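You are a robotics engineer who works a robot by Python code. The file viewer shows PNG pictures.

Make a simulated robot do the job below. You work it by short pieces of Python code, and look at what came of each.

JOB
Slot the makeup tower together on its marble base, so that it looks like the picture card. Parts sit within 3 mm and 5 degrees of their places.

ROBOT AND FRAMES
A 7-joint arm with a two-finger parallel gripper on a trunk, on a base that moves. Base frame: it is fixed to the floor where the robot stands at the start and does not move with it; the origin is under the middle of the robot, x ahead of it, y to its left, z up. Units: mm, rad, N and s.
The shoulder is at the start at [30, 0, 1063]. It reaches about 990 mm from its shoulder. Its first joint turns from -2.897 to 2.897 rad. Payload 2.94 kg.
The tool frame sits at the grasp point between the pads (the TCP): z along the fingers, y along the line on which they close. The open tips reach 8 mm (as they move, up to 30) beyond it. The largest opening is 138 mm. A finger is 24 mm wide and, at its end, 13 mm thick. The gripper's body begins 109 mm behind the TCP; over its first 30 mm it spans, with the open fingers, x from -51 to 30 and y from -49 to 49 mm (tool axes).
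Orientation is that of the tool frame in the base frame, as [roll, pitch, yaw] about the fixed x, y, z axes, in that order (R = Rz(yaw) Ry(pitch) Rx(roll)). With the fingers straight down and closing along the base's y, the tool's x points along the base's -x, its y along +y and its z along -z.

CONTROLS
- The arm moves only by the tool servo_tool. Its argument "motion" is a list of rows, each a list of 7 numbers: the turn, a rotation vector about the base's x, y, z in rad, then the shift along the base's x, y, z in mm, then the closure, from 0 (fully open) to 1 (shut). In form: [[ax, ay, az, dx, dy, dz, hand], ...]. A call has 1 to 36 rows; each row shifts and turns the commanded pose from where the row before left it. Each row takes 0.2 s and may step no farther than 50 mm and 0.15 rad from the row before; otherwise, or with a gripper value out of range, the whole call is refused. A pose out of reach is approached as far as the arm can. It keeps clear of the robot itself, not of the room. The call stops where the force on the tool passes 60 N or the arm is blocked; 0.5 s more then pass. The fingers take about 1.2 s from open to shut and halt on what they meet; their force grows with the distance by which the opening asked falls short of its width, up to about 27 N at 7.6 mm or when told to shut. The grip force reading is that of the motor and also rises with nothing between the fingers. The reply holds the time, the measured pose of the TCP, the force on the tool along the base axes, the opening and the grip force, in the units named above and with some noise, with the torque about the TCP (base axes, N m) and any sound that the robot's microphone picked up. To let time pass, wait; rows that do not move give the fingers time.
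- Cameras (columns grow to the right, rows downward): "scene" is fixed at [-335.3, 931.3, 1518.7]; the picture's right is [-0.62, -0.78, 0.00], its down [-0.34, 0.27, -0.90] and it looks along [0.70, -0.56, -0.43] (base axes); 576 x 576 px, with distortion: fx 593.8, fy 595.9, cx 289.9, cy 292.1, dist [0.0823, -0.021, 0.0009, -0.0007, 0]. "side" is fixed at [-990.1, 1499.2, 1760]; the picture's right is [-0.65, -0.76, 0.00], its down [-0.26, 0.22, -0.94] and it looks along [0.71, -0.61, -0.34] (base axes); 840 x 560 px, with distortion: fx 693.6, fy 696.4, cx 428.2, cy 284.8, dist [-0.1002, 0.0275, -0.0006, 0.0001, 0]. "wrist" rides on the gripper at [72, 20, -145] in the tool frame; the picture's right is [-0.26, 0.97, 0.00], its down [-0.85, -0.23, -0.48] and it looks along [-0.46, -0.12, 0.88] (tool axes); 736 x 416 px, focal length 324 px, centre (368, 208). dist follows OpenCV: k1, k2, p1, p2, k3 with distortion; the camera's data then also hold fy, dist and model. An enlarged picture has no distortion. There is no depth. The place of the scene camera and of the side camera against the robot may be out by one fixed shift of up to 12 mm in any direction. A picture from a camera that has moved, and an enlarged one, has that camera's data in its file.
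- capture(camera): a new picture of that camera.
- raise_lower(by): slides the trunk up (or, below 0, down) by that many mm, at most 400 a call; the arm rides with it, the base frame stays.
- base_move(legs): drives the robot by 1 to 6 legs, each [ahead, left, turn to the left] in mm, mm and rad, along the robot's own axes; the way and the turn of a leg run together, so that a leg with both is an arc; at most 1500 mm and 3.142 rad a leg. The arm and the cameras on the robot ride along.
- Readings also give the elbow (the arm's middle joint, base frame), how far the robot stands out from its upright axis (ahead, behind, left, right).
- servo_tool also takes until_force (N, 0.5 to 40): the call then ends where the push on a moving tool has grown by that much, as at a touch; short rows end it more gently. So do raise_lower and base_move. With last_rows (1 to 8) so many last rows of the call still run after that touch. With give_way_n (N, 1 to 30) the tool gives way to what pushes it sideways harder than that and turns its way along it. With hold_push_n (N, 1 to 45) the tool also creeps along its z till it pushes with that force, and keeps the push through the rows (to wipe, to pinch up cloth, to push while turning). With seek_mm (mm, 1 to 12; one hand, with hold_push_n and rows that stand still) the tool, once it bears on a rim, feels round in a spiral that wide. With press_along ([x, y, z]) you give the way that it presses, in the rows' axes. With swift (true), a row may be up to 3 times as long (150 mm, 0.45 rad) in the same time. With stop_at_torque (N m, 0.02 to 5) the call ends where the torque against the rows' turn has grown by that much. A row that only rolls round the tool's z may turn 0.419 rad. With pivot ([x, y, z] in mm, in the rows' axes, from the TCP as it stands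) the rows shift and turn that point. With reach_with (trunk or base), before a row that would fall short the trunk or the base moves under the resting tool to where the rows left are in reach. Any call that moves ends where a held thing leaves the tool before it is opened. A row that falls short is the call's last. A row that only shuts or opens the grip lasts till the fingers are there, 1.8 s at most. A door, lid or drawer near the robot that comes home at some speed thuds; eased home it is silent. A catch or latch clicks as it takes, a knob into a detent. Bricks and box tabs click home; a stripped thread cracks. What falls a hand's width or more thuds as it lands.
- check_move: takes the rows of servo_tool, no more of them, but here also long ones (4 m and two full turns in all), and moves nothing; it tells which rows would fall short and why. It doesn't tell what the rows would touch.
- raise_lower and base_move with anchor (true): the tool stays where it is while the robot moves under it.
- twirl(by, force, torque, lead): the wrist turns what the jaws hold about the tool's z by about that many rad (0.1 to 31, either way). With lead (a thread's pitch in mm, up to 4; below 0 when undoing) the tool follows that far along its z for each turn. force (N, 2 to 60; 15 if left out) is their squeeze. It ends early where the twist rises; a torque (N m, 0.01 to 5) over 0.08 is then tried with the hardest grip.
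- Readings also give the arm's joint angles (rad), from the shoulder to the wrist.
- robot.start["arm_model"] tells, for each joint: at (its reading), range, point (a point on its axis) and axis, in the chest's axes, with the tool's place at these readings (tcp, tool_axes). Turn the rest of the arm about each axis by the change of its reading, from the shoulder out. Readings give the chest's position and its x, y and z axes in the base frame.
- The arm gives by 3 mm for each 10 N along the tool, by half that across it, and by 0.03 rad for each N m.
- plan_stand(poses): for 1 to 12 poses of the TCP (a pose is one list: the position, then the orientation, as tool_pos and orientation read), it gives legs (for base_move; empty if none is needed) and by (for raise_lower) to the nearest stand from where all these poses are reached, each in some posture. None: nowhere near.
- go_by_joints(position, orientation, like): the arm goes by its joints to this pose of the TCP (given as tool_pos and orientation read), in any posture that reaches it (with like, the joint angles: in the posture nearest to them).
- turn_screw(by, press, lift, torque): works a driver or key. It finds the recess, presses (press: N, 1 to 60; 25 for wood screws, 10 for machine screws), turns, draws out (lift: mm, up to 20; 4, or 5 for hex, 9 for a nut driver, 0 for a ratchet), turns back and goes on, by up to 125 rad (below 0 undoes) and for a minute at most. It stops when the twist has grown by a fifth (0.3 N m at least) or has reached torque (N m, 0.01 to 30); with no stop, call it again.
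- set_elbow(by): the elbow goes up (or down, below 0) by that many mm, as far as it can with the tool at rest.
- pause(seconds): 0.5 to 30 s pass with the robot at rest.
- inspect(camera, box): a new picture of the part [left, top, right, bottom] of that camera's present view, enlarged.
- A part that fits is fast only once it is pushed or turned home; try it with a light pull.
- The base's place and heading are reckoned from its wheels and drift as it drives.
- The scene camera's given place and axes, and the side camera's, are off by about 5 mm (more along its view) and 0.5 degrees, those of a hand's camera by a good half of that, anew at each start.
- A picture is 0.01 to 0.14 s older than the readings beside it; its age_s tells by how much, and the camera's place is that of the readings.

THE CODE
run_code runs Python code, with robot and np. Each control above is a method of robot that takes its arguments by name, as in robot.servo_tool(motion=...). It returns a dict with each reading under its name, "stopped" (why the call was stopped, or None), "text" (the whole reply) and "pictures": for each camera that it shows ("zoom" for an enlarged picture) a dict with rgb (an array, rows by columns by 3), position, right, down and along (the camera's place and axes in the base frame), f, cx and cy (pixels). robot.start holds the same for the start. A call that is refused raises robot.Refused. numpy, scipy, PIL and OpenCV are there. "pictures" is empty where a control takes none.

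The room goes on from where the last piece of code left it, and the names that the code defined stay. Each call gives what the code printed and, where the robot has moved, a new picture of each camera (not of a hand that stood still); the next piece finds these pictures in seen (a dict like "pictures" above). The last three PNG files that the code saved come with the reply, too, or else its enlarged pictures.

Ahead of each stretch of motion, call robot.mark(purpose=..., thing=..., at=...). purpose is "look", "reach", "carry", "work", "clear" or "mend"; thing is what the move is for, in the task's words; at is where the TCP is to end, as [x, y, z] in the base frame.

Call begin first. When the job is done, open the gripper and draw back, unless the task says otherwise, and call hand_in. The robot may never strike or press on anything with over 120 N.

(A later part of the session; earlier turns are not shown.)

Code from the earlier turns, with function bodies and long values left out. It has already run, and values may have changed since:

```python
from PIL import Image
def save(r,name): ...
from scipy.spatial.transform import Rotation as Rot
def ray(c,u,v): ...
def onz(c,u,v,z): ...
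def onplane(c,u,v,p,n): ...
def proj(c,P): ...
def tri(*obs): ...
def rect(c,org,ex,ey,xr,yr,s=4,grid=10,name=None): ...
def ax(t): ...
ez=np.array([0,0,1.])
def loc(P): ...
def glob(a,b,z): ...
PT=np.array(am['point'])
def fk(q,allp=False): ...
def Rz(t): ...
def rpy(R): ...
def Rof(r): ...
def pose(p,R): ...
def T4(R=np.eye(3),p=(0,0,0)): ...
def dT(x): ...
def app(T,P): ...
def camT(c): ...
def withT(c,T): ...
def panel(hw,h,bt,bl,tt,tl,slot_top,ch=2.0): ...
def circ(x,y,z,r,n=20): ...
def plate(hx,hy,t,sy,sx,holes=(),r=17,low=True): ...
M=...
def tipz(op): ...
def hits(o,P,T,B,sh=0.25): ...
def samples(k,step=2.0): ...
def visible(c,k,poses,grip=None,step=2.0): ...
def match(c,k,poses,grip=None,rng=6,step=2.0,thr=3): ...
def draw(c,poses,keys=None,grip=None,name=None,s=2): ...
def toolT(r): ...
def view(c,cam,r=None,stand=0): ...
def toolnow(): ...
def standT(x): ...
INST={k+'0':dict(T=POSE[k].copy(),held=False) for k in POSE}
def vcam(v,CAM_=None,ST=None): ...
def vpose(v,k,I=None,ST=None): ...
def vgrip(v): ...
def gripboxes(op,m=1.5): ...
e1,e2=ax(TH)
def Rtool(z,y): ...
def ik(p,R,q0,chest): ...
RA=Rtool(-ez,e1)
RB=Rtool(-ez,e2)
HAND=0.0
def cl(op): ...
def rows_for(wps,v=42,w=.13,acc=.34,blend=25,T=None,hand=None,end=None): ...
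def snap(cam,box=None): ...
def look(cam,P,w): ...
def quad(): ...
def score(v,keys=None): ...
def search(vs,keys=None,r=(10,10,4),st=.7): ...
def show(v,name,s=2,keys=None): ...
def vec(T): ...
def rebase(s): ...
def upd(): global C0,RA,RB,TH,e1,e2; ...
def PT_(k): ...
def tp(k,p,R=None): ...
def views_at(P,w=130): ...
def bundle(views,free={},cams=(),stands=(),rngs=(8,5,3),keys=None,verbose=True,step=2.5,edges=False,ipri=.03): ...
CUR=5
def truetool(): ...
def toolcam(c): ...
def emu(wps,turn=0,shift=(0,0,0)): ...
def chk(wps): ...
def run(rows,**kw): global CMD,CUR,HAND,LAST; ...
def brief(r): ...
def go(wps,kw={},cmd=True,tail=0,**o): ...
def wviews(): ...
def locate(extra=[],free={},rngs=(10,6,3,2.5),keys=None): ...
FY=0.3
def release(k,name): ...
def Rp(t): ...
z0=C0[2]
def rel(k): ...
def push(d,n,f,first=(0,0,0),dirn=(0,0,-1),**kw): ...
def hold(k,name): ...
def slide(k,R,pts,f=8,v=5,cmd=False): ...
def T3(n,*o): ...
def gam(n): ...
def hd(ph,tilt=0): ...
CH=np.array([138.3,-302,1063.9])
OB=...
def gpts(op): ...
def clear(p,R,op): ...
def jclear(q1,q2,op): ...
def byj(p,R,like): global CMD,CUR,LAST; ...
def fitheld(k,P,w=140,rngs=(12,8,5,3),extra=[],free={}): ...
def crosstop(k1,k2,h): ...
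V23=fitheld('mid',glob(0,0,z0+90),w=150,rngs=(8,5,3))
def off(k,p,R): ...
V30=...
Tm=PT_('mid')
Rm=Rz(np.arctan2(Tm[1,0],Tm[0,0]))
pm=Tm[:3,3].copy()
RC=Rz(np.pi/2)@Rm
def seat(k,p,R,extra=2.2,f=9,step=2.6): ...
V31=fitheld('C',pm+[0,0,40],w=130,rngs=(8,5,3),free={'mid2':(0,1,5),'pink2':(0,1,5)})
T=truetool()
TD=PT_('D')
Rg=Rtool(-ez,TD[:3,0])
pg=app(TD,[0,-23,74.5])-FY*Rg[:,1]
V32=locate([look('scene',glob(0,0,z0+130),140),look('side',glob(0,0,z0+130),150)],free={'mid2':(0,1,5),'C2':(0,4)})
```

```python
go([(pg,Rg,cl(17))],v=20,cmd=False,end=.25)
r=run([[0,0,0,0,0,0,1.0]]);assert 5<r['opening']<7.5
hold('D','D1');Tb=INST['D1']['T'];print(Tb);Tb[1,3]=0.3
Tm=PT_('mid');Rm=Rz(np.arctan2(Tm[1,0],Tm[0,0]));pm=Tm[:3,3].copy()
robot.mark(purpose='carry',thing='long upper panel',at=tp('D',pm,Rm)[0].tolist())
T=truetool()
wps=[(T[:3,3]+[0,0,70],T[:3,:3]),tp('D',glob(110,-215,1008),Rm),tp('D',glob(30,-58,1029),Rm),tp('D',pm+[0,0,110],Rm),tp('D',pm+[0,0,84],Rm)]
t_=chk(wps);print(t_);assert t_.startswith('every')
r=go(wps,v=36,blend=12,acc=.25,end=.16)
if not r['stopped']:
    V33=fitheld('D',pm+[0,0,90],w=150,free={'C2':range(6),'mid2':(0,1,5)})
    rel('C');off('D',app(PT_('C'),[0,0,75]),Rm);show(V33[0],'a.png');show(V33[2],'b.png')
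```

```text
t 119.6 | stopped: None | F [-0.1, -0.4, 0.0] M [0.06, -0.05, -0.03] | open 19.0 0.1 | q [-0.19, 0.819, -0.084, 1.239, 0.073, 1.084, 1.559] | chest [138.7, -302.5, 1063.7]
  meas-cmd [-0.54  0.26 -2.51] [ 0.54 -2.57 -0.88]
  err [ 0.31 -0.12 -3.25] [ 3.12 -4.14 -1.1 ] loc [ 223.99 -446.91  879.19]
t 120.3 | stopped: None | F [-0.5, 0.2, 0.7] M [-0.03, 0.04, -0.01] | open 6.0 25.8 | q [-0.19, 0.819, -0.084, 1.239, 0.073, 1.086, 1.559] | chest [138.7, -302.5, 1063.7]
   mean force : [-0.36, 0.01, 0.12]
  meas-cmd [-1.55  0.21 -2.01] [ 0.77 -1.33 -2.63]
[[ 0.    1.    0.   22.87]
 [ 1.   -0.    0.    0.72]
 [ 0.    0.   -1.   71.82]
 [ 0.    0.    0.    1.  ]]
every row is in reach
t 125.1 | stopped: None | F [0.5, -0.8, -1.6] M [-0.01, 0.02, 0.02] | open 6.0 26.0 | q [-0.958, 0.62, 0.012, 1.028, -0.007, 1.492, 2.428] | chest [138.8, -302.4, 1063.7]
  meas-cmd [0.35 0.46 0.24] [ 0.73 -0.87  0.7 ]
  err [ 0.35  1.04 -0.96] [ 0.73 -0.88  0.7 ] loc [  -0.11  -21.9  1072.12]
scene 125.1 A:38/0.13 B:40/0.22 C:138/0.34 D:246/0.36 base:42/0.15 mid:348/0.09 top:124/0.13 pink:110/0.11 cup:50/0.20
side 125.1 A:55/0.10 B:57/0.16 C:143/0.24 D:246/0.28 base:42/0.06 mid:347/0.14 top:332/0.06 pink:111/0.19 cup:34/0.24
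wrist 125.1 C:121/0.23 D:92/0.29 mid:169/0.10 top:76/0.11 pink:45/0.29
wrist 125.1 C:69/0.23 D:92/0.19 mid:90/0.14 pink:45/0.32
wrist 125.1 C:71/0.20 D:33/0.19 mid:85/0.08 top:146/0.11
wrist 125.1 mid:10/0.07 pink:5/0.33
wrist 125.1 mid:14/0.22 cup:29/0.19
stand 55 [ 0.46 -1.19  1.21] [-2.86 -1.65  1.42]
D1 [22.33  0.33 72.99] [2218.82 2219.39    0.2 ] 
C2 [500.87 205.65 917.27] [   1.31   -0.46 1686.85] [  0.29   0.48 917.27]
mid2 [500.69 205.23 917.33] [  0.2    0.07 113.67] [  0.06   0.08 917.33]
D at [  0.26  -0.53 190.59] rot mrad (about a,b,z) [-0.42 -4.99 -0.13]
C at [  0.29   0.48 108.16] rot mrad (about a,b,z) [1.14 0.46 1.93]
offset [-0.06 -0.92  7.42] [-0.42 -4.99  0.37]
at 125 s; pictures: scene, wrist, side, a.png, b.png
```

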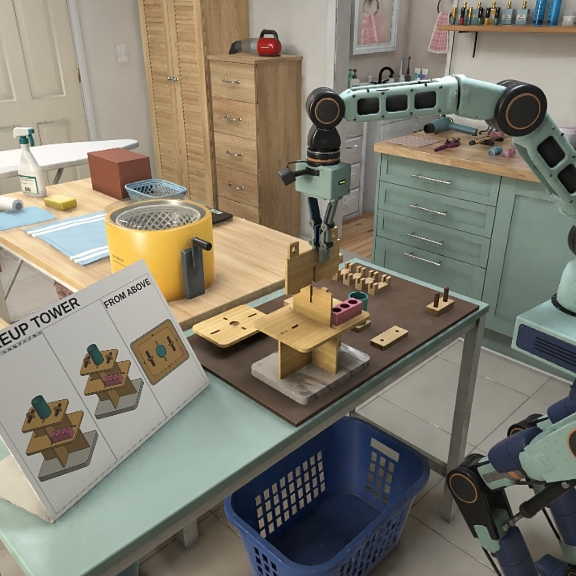

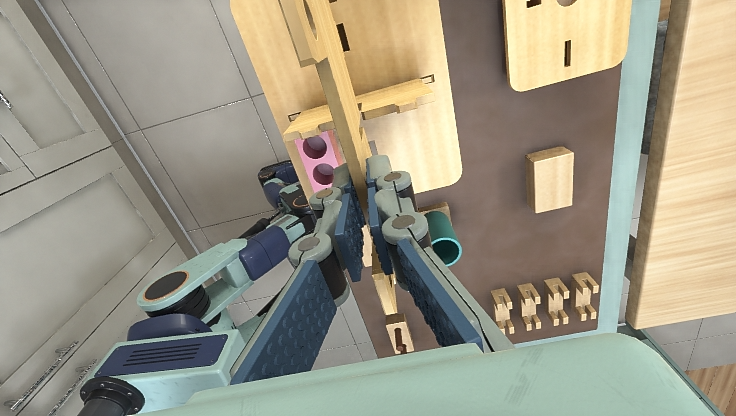

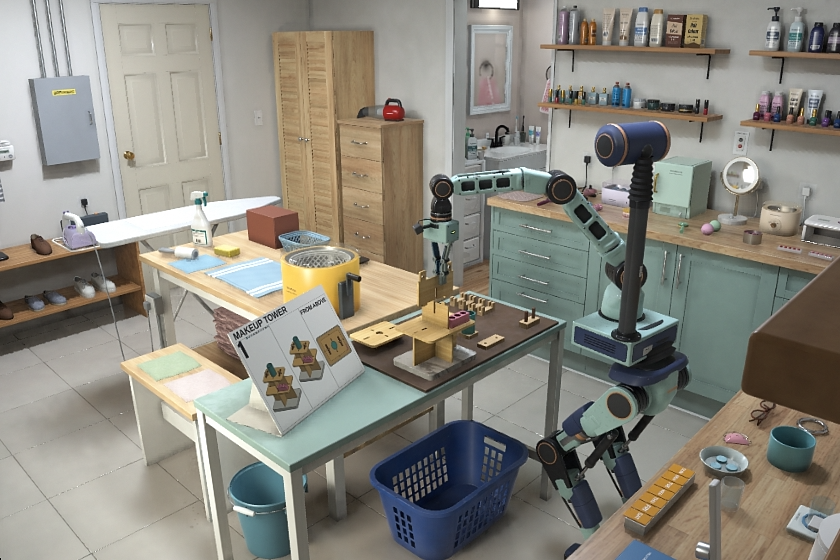

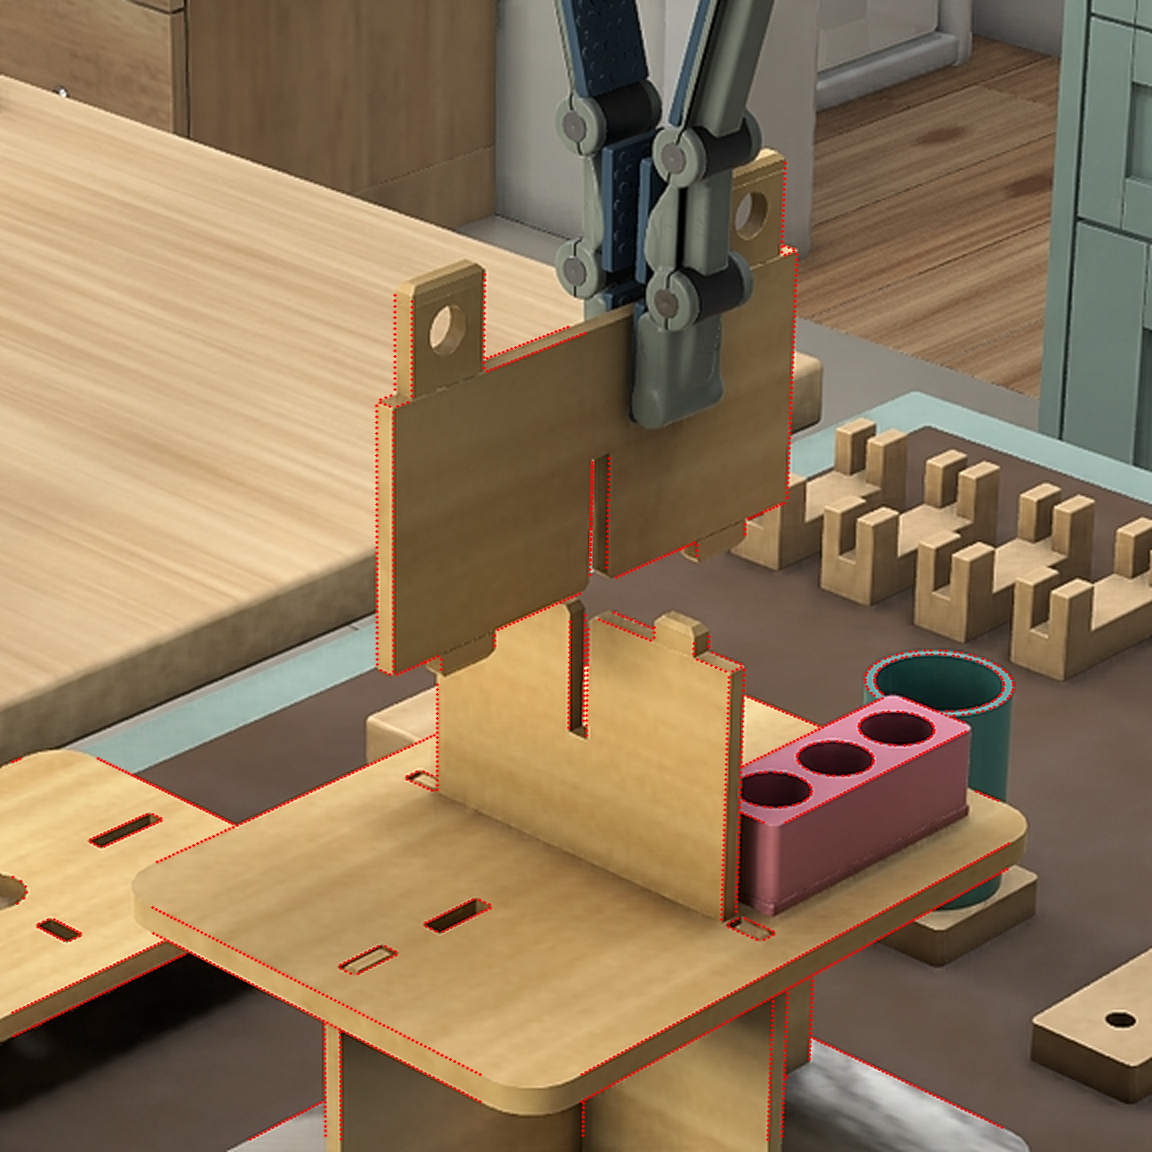

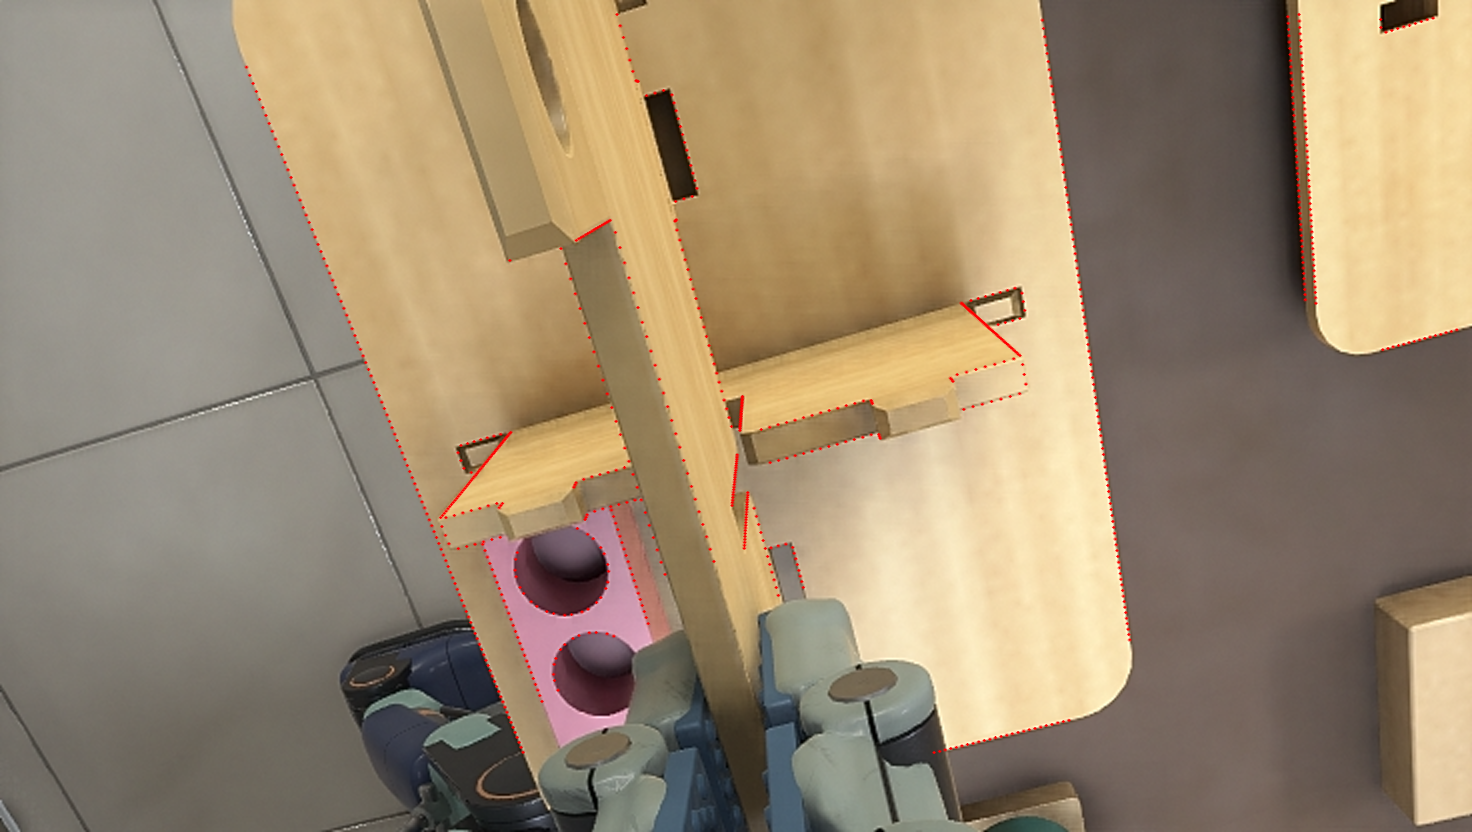

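```python
robot.mark(purpose='work',thing='long upper panel',at=tp('D',pm,Rm)[0].tolist())
ct=app(PT_('C'),[0,0,75])
r=slide('D',Rm,[ct+[0,0,3],pm+.2*e1+.2*e2+[0,0,11.5]],f=6)
V34=fitheld('D',pm+[0,0,50],w=130,rngs=(8,5,3),free={'C2':(0,1,4,5),'mid2':(0,1,5)});pm=PT_('mid')[:3,3].copy();d,w=off('D',pm,Rm)
if not r['stopped'] and np.hypot(*d[:2])<1.3 and abs(w[2])<.015:
    r=seat('D',pm,Rm,extra=3)
    V35=fitheld('D',pm+[0,0,50],w=130,rngs=(8,5,3),free={'C2':(0,1,4,5),'mid2':(0,1,5)});off('D',PT_('mid')[:3,3],Rm);show(V35[0],'a.png')
else:show(V34[0],'a.png')
```

```text
t 128.7 | stopped: None | F [-0.7, 0.6, -0.2] M [-0.02, 0.0, -0.03] | open 6.0 25.8 | q [-0.955, 0.642, 0.01, 1.194, 0.002, 1.302, 2.423] | chest [138.7, -302.4, 1063.7]
  meas-cmd [ 1.76  1.57 -0.8 ] [ 1.9  -1.28  2.47]
  err [ 1.52  0.91 -1.05] [ 1.15 -0.4   1.76] loc [   1.68  -21.39 1000.72]
scene 128.7 A:52/0.18 B:58/0.13 C:106/0.45 D:203/0.26 base:65/0.08 mid:312/0.10 top:79/0.07 pink:112/0.12 cup:50/0.19
side 128.7 A:68/0.21 B:75/0.31 C:102/0.18 D:203/0.36 base:71/0.27 mid:318/0.12 top:288/0.25 pink:113/0.12 cup:34/0.27
wrist 128.7 C:115/0.36 D:63/0.33 mid:120/0.08 top:58/0.09 pink:21/0.52
wrist 128.7 C:62/0.30 D:63/0.33 mid:56/0.12 pink:21/0.49
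wrist 128.7 C:58/0.37 D:5/0.53 mid:64/0.09 top:136/0.07
wrist 128.7 C:5/0.48 mid:19/0.10 pink:23/0.46
wrist 128.7 mid:22/0.23 cup:1/0.05
stand 56 [-1.45 -1.3   0.34] [ 0.93  0.4  -0.4 ]
D1 [22.43  0.36 72.94] [2219.33 2219.77   -0.78] 
C2 [500.71 205.8  917.27] [ -13.62   12.83 1687.63] [  0.14   0.65 917.27]
mid2 [500.74 205.27 917.33] [  0.2    0.07 113.39] [  0.11   0.11 917.33]
D at [  0.48   1.23 118.85] rot mrad (about a,b,z) [ 5.99  1.08 -0.51]
offset [ 0.37  1.12 10.63] [ 5.99  1.08 -0.01]
offset [ 0.37  1.12 10.63] [ 5.99  1.08 -0.01]
t 130.1 | stopped: None | F [-0.4, 0.1, 5.9] M [-0.03, 0.02, -0.02] | open 6.0 26.5 | q [-0.962, 0.646, 0.007, 1.22, -0.003, 1.272, 2.428] | chest [138.5, -302.8, 1063.9]
  meas-cmd [0.17 0.6  0.69] [ 3.49 -5.93  0.93]
scene 130.1 A:52/0.19 B:59/0.13 C:121/0.40 D:163/0.29 base:65/0.08 mid:305/0.12 top:79/0.07 pink:109/0.14 cup:50/0.19
side 130.1 A:68/0.19 B:75/0.29 C:116/0.15 D:161/0.19 base:71/0.26 mid:307/0.13 top:289/0.25 pink:109/0.10 cup:34/0.27
wrist 130.1 C:115/0.44 D:41/0.67 mid:128/0.08 top:56/0.10 pink:12/0.42
wrist 130.1 C:62/0.40 D:41/0.43 mid:65/0.14 pink:12/0.42
wrist 130.1 C:58/0.43 mid:63/0.08 top:129/0.07
wrist 130.1 C:22/0.47 mid:19/0.04 pink:19/0.49
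wrist 130.1 mid:23/0.12
stand 57 [ 0.25 -0.87  2.23] [-0.13 -0.86  1.07]
D1 [22.35  0.5  73.19] [2219.11 2218.78   -1.05] 
C2 [500.32 205.33 917.28] [   3.19   -2.13 1688.56] [ -0.3    0.22 917.28]
mid2 [500.7  205.24 917.33] [  0.2    0.07 113.37] [  0.07   0.08 917.33]
D at [  0.35  -0.15 108.07] rot mrad (about a,b,z) [ 1.78 -6.23 -0.24]
offset [ 0.28 -0.23 -0.15] [ 1.78 -6.23  0.26]
at 130 s; pictures: scene, wrist, side, a.png
```

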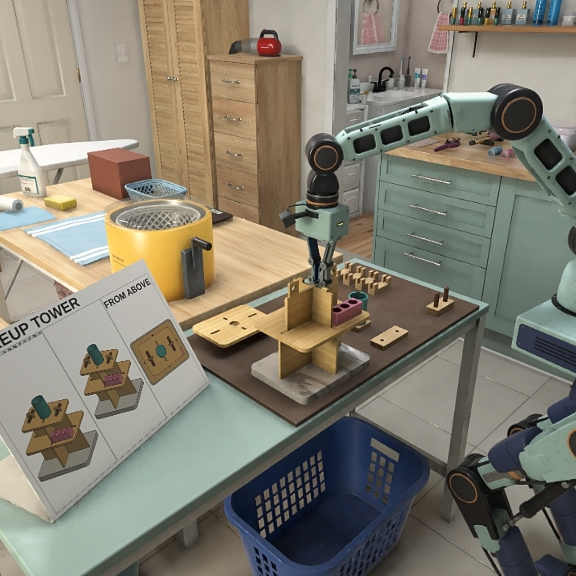

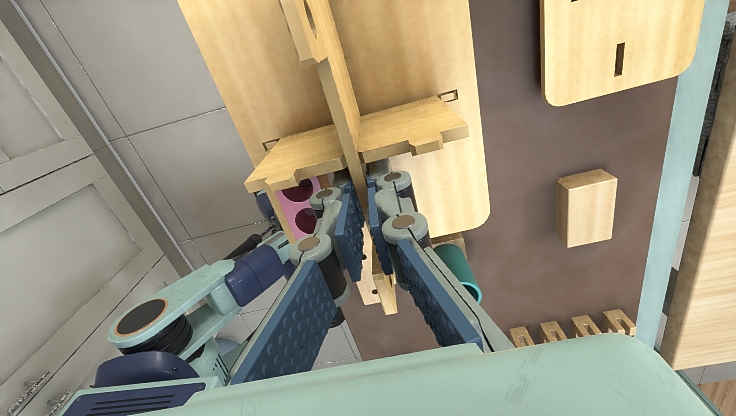

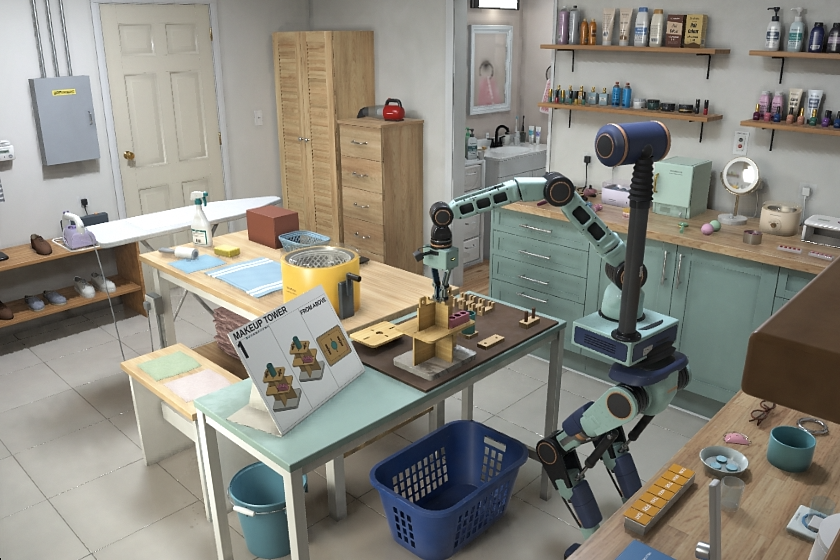

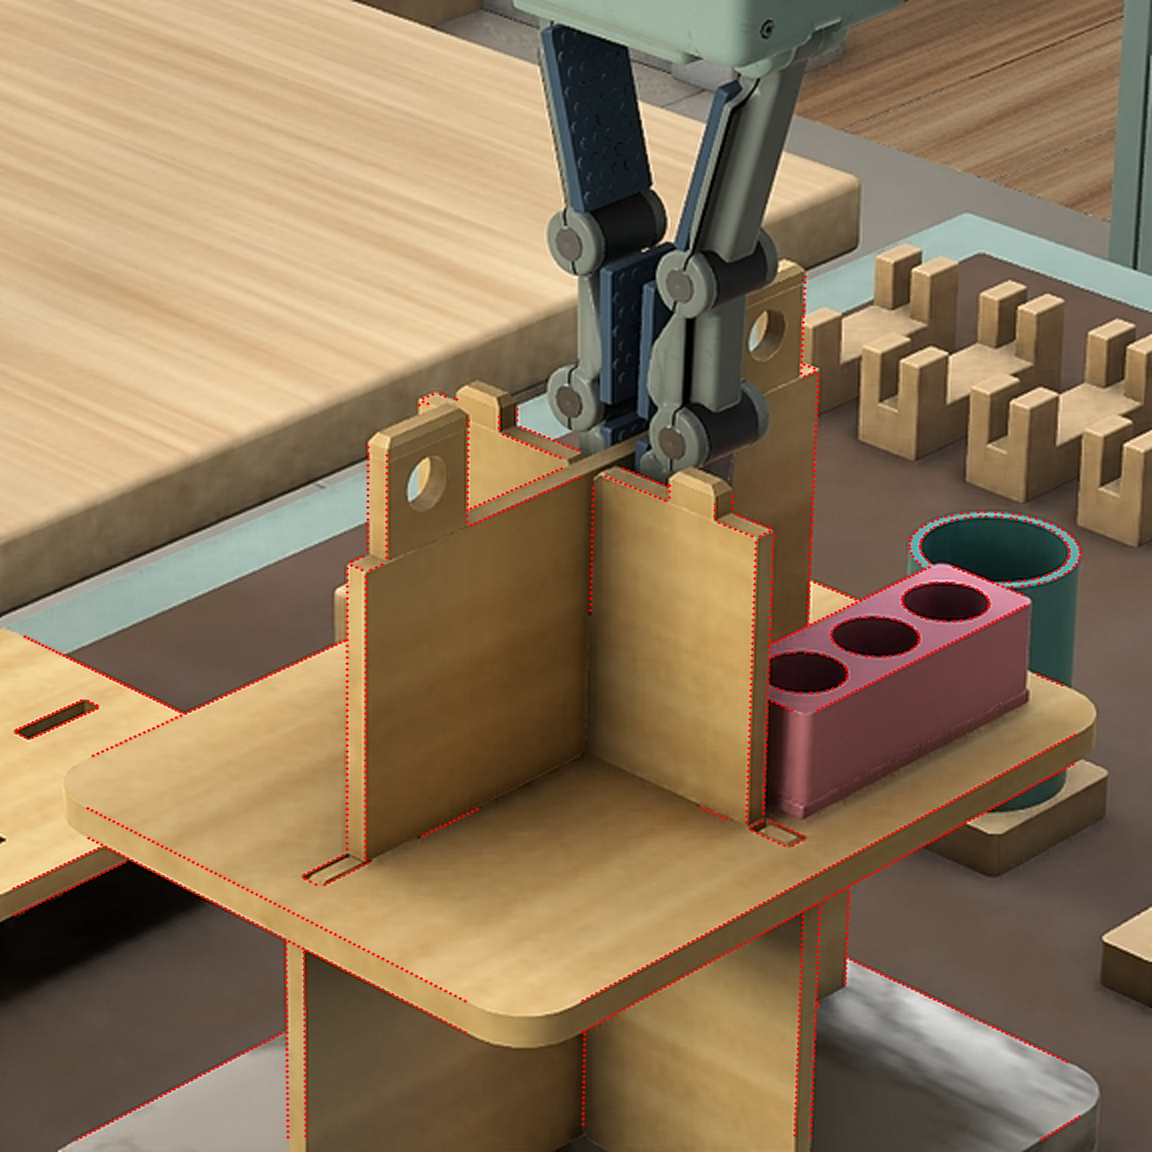

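```python
sc_=look('scene',glob(360,20,900),150);Image.fromarray(sc_['c']['rgb']).save('a.png')
Image.fromarray(np.vstack([V23[2]['c']['rgb'],V33[4]['c']['rgb']])).save('b.png')
Tt=PT_('top');T=truetool()
for t in(.7,.8,.9):
    Rg=Rtool(hd(np.pi/2,t),Tt[:3,0]);pg=app(Tt,[0,0,-4])
    print(t,np.linalg.norm(pg-272*Rg[:,2]-CH-PT[1]),chk([(T[:3,3]+[0,0,75],RA),(glob(190,20,1040),Rg),(pg+[0,0,60],Rg),(pg,Rg),(pg+[0,0,220],Rg),(glob(0,0,1050),Rg),(glob(0,0,996),Rg),(glob(0,-20,1070),Rg)]))
```

```text
0.7 680.1228891496435 every row is in reach
0.8 686.6264582068795 every row is in reach
0.9 695.0924340326329 would fall short: row 5 (row 5: the arm is stretched; short by 25.0 mm and 0.0 rad; another posture of the arm reaches the last pose; with reach_with the robot looks for a place from which the rows are in reach
at 130 s; pictures: scene, wrist, side, a.png, b.png
```

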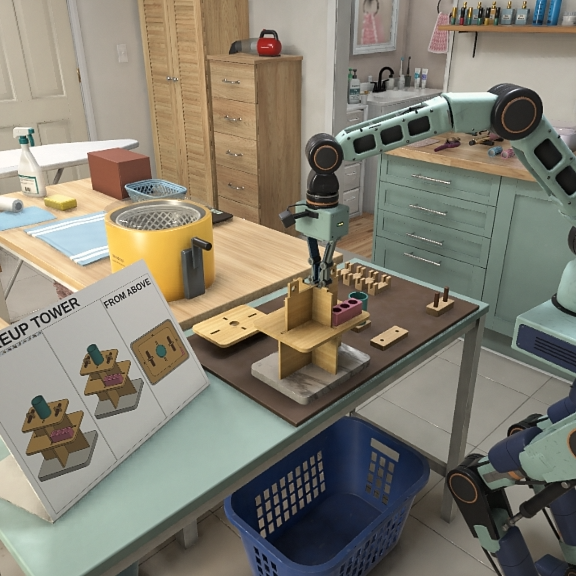

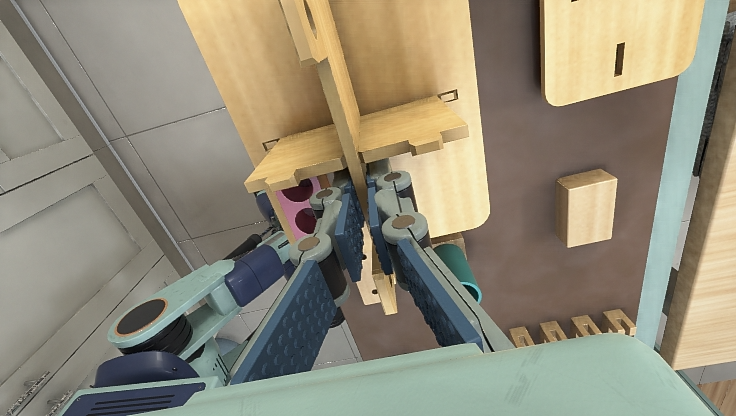

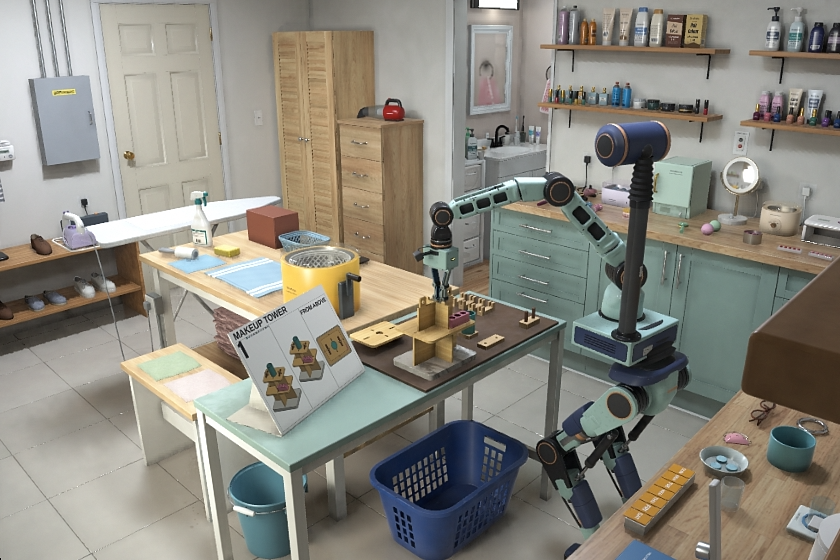

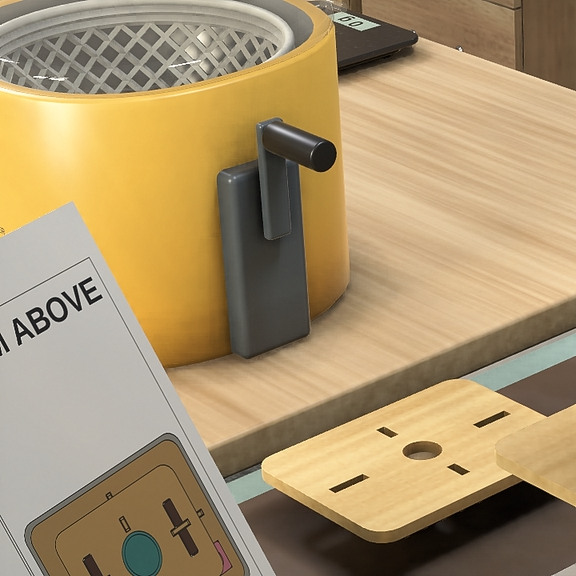

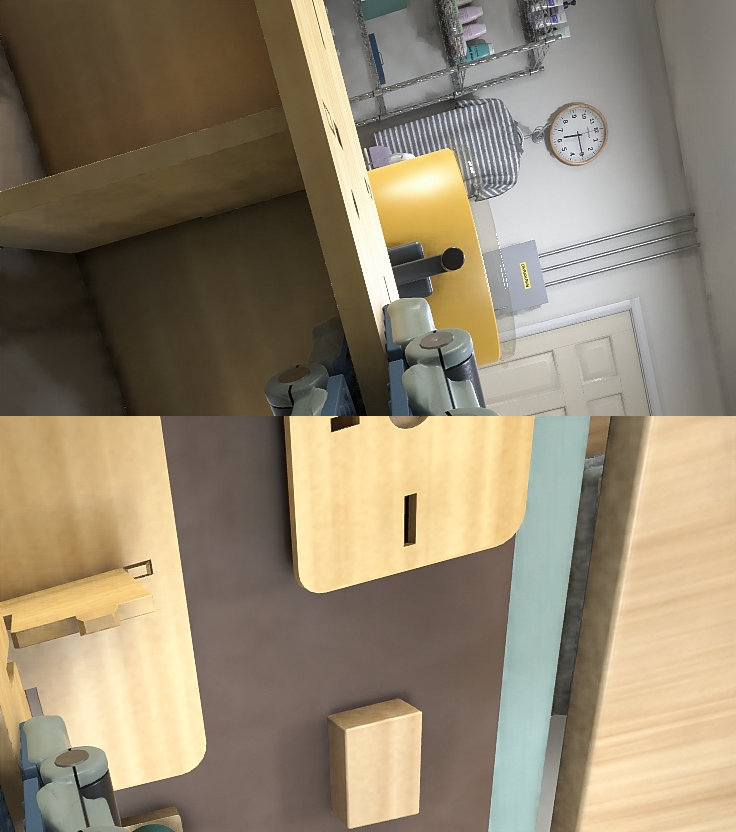

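```python
crank=T3('crank tip',(vcam(sc_),323,156),(vcam(V23[2]),453,259))
cs=vcam(sc_);cw=vcam(V33[4])
for z in(800,830,860):print(z,loc(onz(cs,400,362,z))[:2],loc(onz(cw,640,30,z))[:2])
ca=loc(crank);assert ca[0]>335
release('D','D2');T=truetool()
t=.78;Rg=Rtool(hd(np.pi/2,t),Tt[:3,0]);pg=app(Tt,[0,0,-4])-FY*Rg[:,1]
OB['tower']=[(-85,-110,793),(85,110,918)];OB['upper']=[(-54,-78,918),(54,78,1000)];OB['tabs']=[(-4,-72,1000),(4,72,1023)]
for k in('pink','C','D'):OB.pop(k)
OB['crank']=[(ca[0]-2,ca[1]-15,ca[2]-15),(ca[0]+90,ca[1]+15,ca[2]+15)]
wps=[(T[:3,3]+[0,0,72],T[:3,:3],cl(26)),(glob(120,0,1060),Rtool(hd(np.pi/2,1.15),e1),cl(70)),(pg+[0,0,130]-5*e1,Rg,0.),(pg+[0,0,40],Rg,0.)]
def pathclear(wps,hand=None,**o):
    T=truetool();p,R=T[:3,3],T[:3,:3];out=[]
    for w in rows_for(wps,T=T,hand=hand,**o):
        p=p+w[3:6];R=Rot.from_rotvec(w[:3]).as_matrix()@R;out.append(min(clear(p,R,138*(1-w[6])).items(),key=lambda x:x[1]))
    return out
pc=pathclear(wps,hand=cl(26),blend=16,end=.2);print(pc);assert min(x[1] for x in pc[4:])>15
robot.mark(purpose='clear',thing='long upper panel',at=wps[0][0].tolist())
run([[0,0,0,0,0,2,HAND],[0,0,0,0,0,0,cl(26)]])
robot.mark(purpose='reach',thing='top shelf',at=pg.tolist())
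go(wps,blend=16,end=.2)
V36=locate([look('scene',glob(0,0,z0+130),140),look('side',glob(0,0,z0+130),150)],free={'mid2':(0,1,5),'C2':(0,4),'D2':(0,4)});rel('C');rel('D')
print(np.linalg.inv(truetool())@PT_('top'))
show(V36[4],'a.png',s=1);
```

```text
crank tip [386.22 -28.56 964.06] [0.46 0.46]
800 [375.36 -75.49] [367.16 -28.01]
830 [328.32 -38.08] [342.25 -22.51]
860 [281.27  -0.67] [317.34 -17.01]
[('upper', 0), ('upper', 0), ('tabs', 8), ('tabs', 7), ('tabs', 23), ('upper', 28), ('upper', 31), ('upper', 40), ('upper', 54), ('tower', 55), ('tower', 51), ('tower', 50), ('tower', 51), ('tower', 52), ('tower', 52)]
t 131.0 | stopped: None | F [-0.3, -0.5, 0.0] M [-0.01, 0.03, 0.01] | open 25.9 0.0 | q [-0.962, 0.653, 0.007, 1.211, -0.003, 1.283, 2.428] | chest [138.7, -302.4, 1063.7]
  meas-cmd [ 0.87  0.07 -1.2 ] [-2.83 -2.11  1.73]
t 134.4 | stopped: None | F [-0.4, -0.2, -0.6] M [0.0, -0.02, 0.01] | open 138.0 0.1 | q [-0.443, 1.234, 0.354, 0.756, 0.501, 0.897, 1.702] | chest [138.8, -302.4, 1063.4]
  meas-cmd [0.59 0.89 0.16] [3.93 0.43 2.62]
  err [0.61 1.11 0.34] [3.87 0.94 3.53] loc [225.39  31.03 865.58]
wrist 134.4 A:20/0.27 base:44/0.10 mid:25/0.10 top:73/0.06
wrist 134.4 top:80/0.07
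wrist 134.4 A:20/0.25 B:26/1.27 base:47/0.05 mid:24/0.10 top:68/0.10
wrist 134.4 top:72/0.10
scene 134.4 A:83/0.19 B:83/0.13 C:120/0.21 D:220/0.20 base:142/0.10 mid:318/0.09 top:67/0.07 pink:109/0.11 cup:50/0.20
side 134.4 A:91/0.21 B:91/0.19 C:116/0.25 D:218/0.21 base:143/0.15 mid:315/0.08 top:267/0.06 pink:109/0.17 cup:34/0.18
stand 59 [ 0.76 -2.11  0.13] [-2.89  0.48  1.  ]
mid2 [500.62 205.33 917.33] [  0.2    0.07 112.95] [  0.     0.19 917.33]
C2 [500.38 204.8  917.28] [  -5.28    5.4  1688.56] [ -0.3   -0.31 917.28]
D2 [500.92 205.03 917.18] [  1.91  -2.16 113.89] [  0.27  -0.15 917.18]
tool loc [225.79  29.75 862.6 ]
C at [ -0.3   -0.31 108.17] rot mrad (about a,b,z) [-6.67  0.45  3.65]
D at [  0.27  -0.15 108.07] rot mrad (about a,b,z) [ 1.78 -2.26 -0.24]
[[ -0.     0.7    0.71 -23.58]
 [  1.     0.    -0.    -0.77]
 [ -0.     0.71  -0.7   23.6 ]
 [  0.     0.     0.     1.  ]]
at 134 s; pictures: scene, wrist, side, a.png
```

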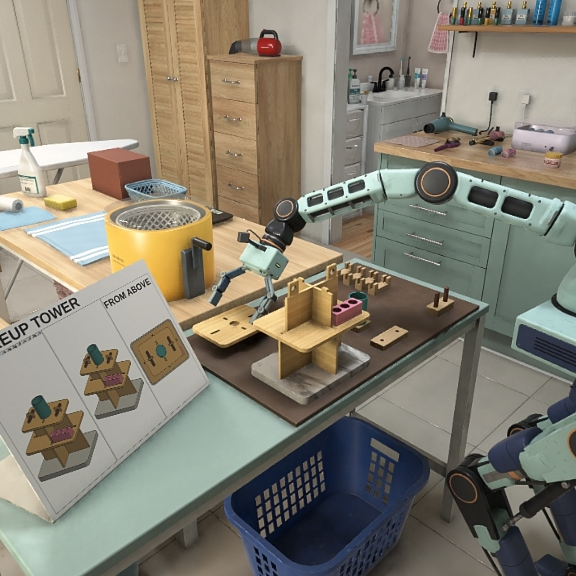

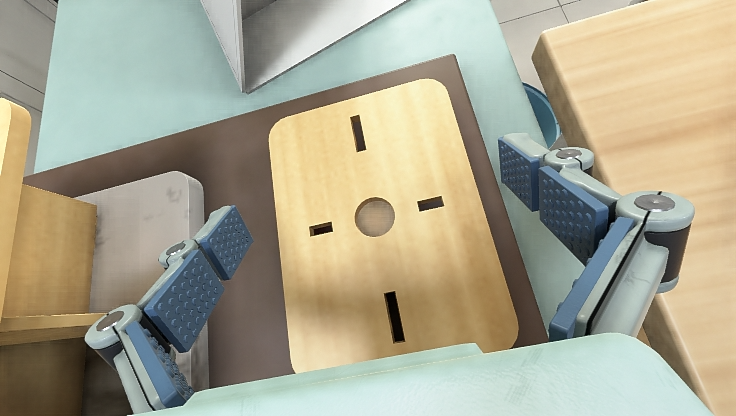

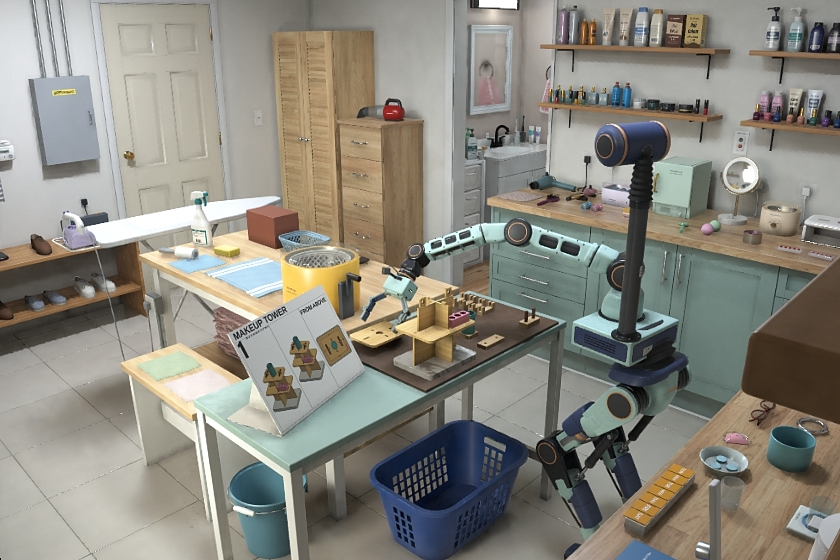

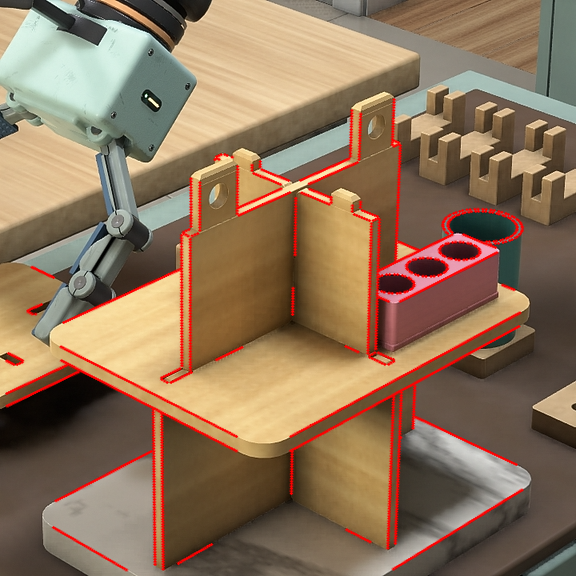

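```python
pg=app(Tt,[0,-6,-4])-FY*Rg[:,1]
go([(pg,Rg,cl(134))],v=15,cmd=False,end=.25)
r=run([[0,0,0,0,0,0,cl(113)]]);assert 120<r['opening']<126
hold('top','top1');INST['top1']['T'][1,3]=FY
V37=fitheld('top',Tt[:3,3],w=110,rngs=(10,6,3));print(INST['top1']['T'])
show(V37[2],'a.png');
```

```text
t 135.8 | stopped: None | F [-0.1, 0.3, 1.2] M [0.01, -0.01, 0.01] | open 135.0 0.0 | q [-0.429, 1.274, 0.368, 0.791, 0.515, 0.838, 1.648] | chest [138.7, -302.5, 1063.4]
  meas-cmd [-0.33  1.73  0.06] [ 4.63  1.11 -3.3 ]
  err [-0.93  0.73 -0.09] [ 0.7   0.67 -5.92] loc [223.82  24.82 825.15]
t 136.6 | stopped: None | F [0.5, -0.1, -0.2] M [-0.04, -0.02, 0.02] | open 124.0 26.8 | q [-0.429, 1.274, 0.368, 0.792, 0.515, 0.836, 1.646] | chest [138.7, -302.5, 1063.4]
   mean force : [0.18, -0.06, -0.02]
  meas-cmd [-0.25  1.69  0.45] [ 5.01  0.01 -3.39]
scene 136.6 A:72/0.21 D:31/0.25 base:54/0.14 mid:118/0.21 top:263/0.18
side 136.6 A:74/0.21 B:17/0.53 C:37/0.46 D:135/0.36 base:91/0.74 mid:169/0.38 top:259/0.17
wrist 136.6 top:150/0.07
wrist 136.6 A:10/0.41 base:49/0.18 top:99/0.08
wrist 136.6 top:59/0.07
wrist 136.6 A:10/0.43 B:36/0.59 base:36/0.16 top:46/0.15
wrist 136.6 top:33/0.19
stand 61 [ 0.89 -2.12 -0.11] [-1.98 -0.65  1.36]
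top1 [6.47 0.46 1.22] [1763.9  1752.09  744.37] 
top at [224.44  30.23  20.32] rot mrad (about a,b,z) [-0.12  4.08  3.65]
[[ 0.    0.7   0.71  6.47]
 [ 1.   -0.01  0.01  0.46]
 [ 0.01  0.71 -0.7   1.22]
 [ 0.    0.    0.    1.  ]]
at 137 s; pictures: scene, wrist, side, a.png
```

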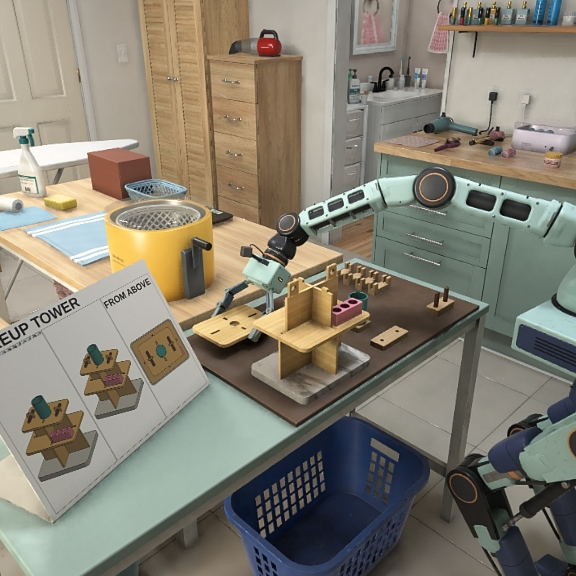

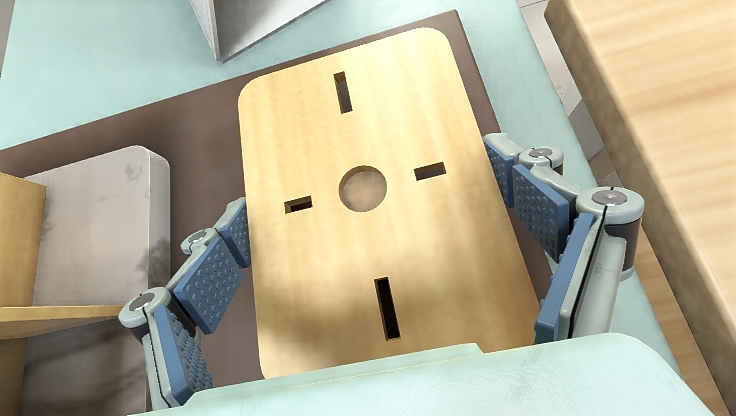

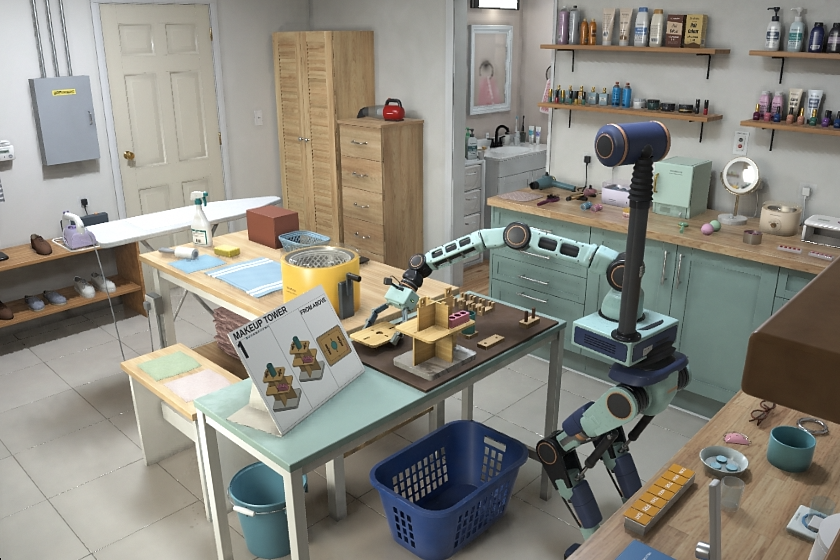

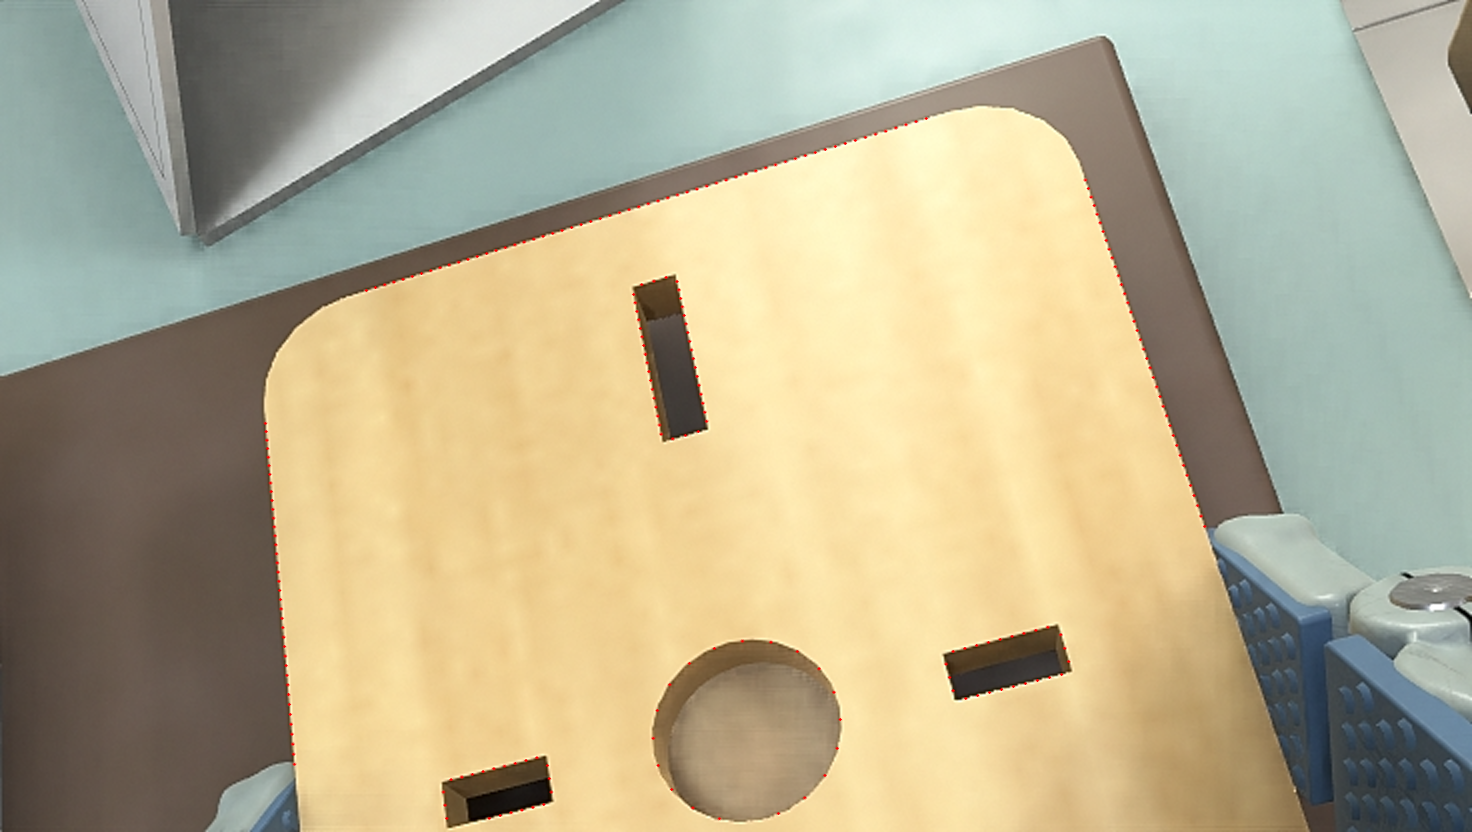

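```python
ctop=crosstop('C','D',83)
robot.mark(purpose='carry',thing='top shelf',at=tp('top',ctop)[0].tolist())
T=truetool()
wps=[(T[:3,3]+[0,0,60],T[:3,:3]),tp('top',glob(188,5,1056)),tp('top',glob(0,0,1062)),tp('top',ctop+[0,0,40])]
pc=pathclear(wps,v=32,blend=14,acc=.22,end=.15);print(pc);assert min(x[1] for x in pc)>9
t_=chk(wps);print(t_);assert t_.startswith('every')
r=go(wps,v=32,blend=14,acc=.22,end=.15)
if not r['stopped']:
    V38=fitheld('top',ctop+[0,0,0],w=140,free={'C2':(0,1,4,5),'D2':(0,1,4,5),'mid2':(0,1,5)})
    rel('C');rel('D');TD=PT_('D');RDy=Rz(np.arctan2(TD[1,0],TD[0,0]));off('top',app(TD,[0,0,113]),RDy);show(V38[0],'a.png');show(V38[2],'b.png')
```

```text
[('mat', 15), ('mat', 26), ('mat', 43), ('tower', 63), ('tower', 58), ('tower', 54), ('tower', 59), ('upper', 70), ('upper', 67), ('upper', 64), ('upper', 42), ('upper', 31), ('tabs', 22), ('tabs', 10), ('tabs', 18), ('upper', 35), ('upper', 32), ('upper', 24), ('upper', 17), ('upper', 14)]
every row is in reach
t 141.1 | stopped: None | F [-0.4, -0.7, -1.0] M [0.0, -0.02, 0.01] | open 124.0 26.6 | q [-0.29, 0.403, 0.541, 1.789, 0.747, 0.621, 1.67] | chest [138.7, -302.4, 1063.9]
  meas-cmd [-0.04  0.99  0.72] [-0.77  1.2  -0.15]
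  err [-0.11  1.11  0.68] [-0.76  1.19 -0.14] loc [  -0.56   -4.32 1037.16]
Traceback (most recent call last):
  File "code76", line 10, in <module>
    V38=fitheld('top',ctop+[0,0,0],w=140,free={'C2':(0,1,4,5),'D2':(0,1,4,5),'mid2':(0,1,5)})
  File "code58", line 9, in fitheld
    bundle(V[2:],{},stands=(CUR,),keys=[j for j in STATE if j!=k],rngs=(10,6,3),verbose=False)
    ~~~~~~^^^^^^^^^^^^^^^^^^^^^^^^^^^^^^^^^^^^^^^^^^^^^^^^^^^^^^^^^^^^^^^^^^^^^^^^^^^^^^^^^^^^
  File "code25", line 28, in bundle
    sol=least_squares(res,np.zeros(len(idx)),max_nfev=20)
  File "code25", line 26, in res
    e=np.concatenate(out);s0=max(.5,rng/4);e=np.sign(e)*s0*np.sqrt(np.log1p((e/s0)**2))
ValueError: need at least one array to concatenate
at 141 s; pictures: scene, wrist, side, 1021_zoom.png, 1023_zoom.png, 1025_zoom.png
```

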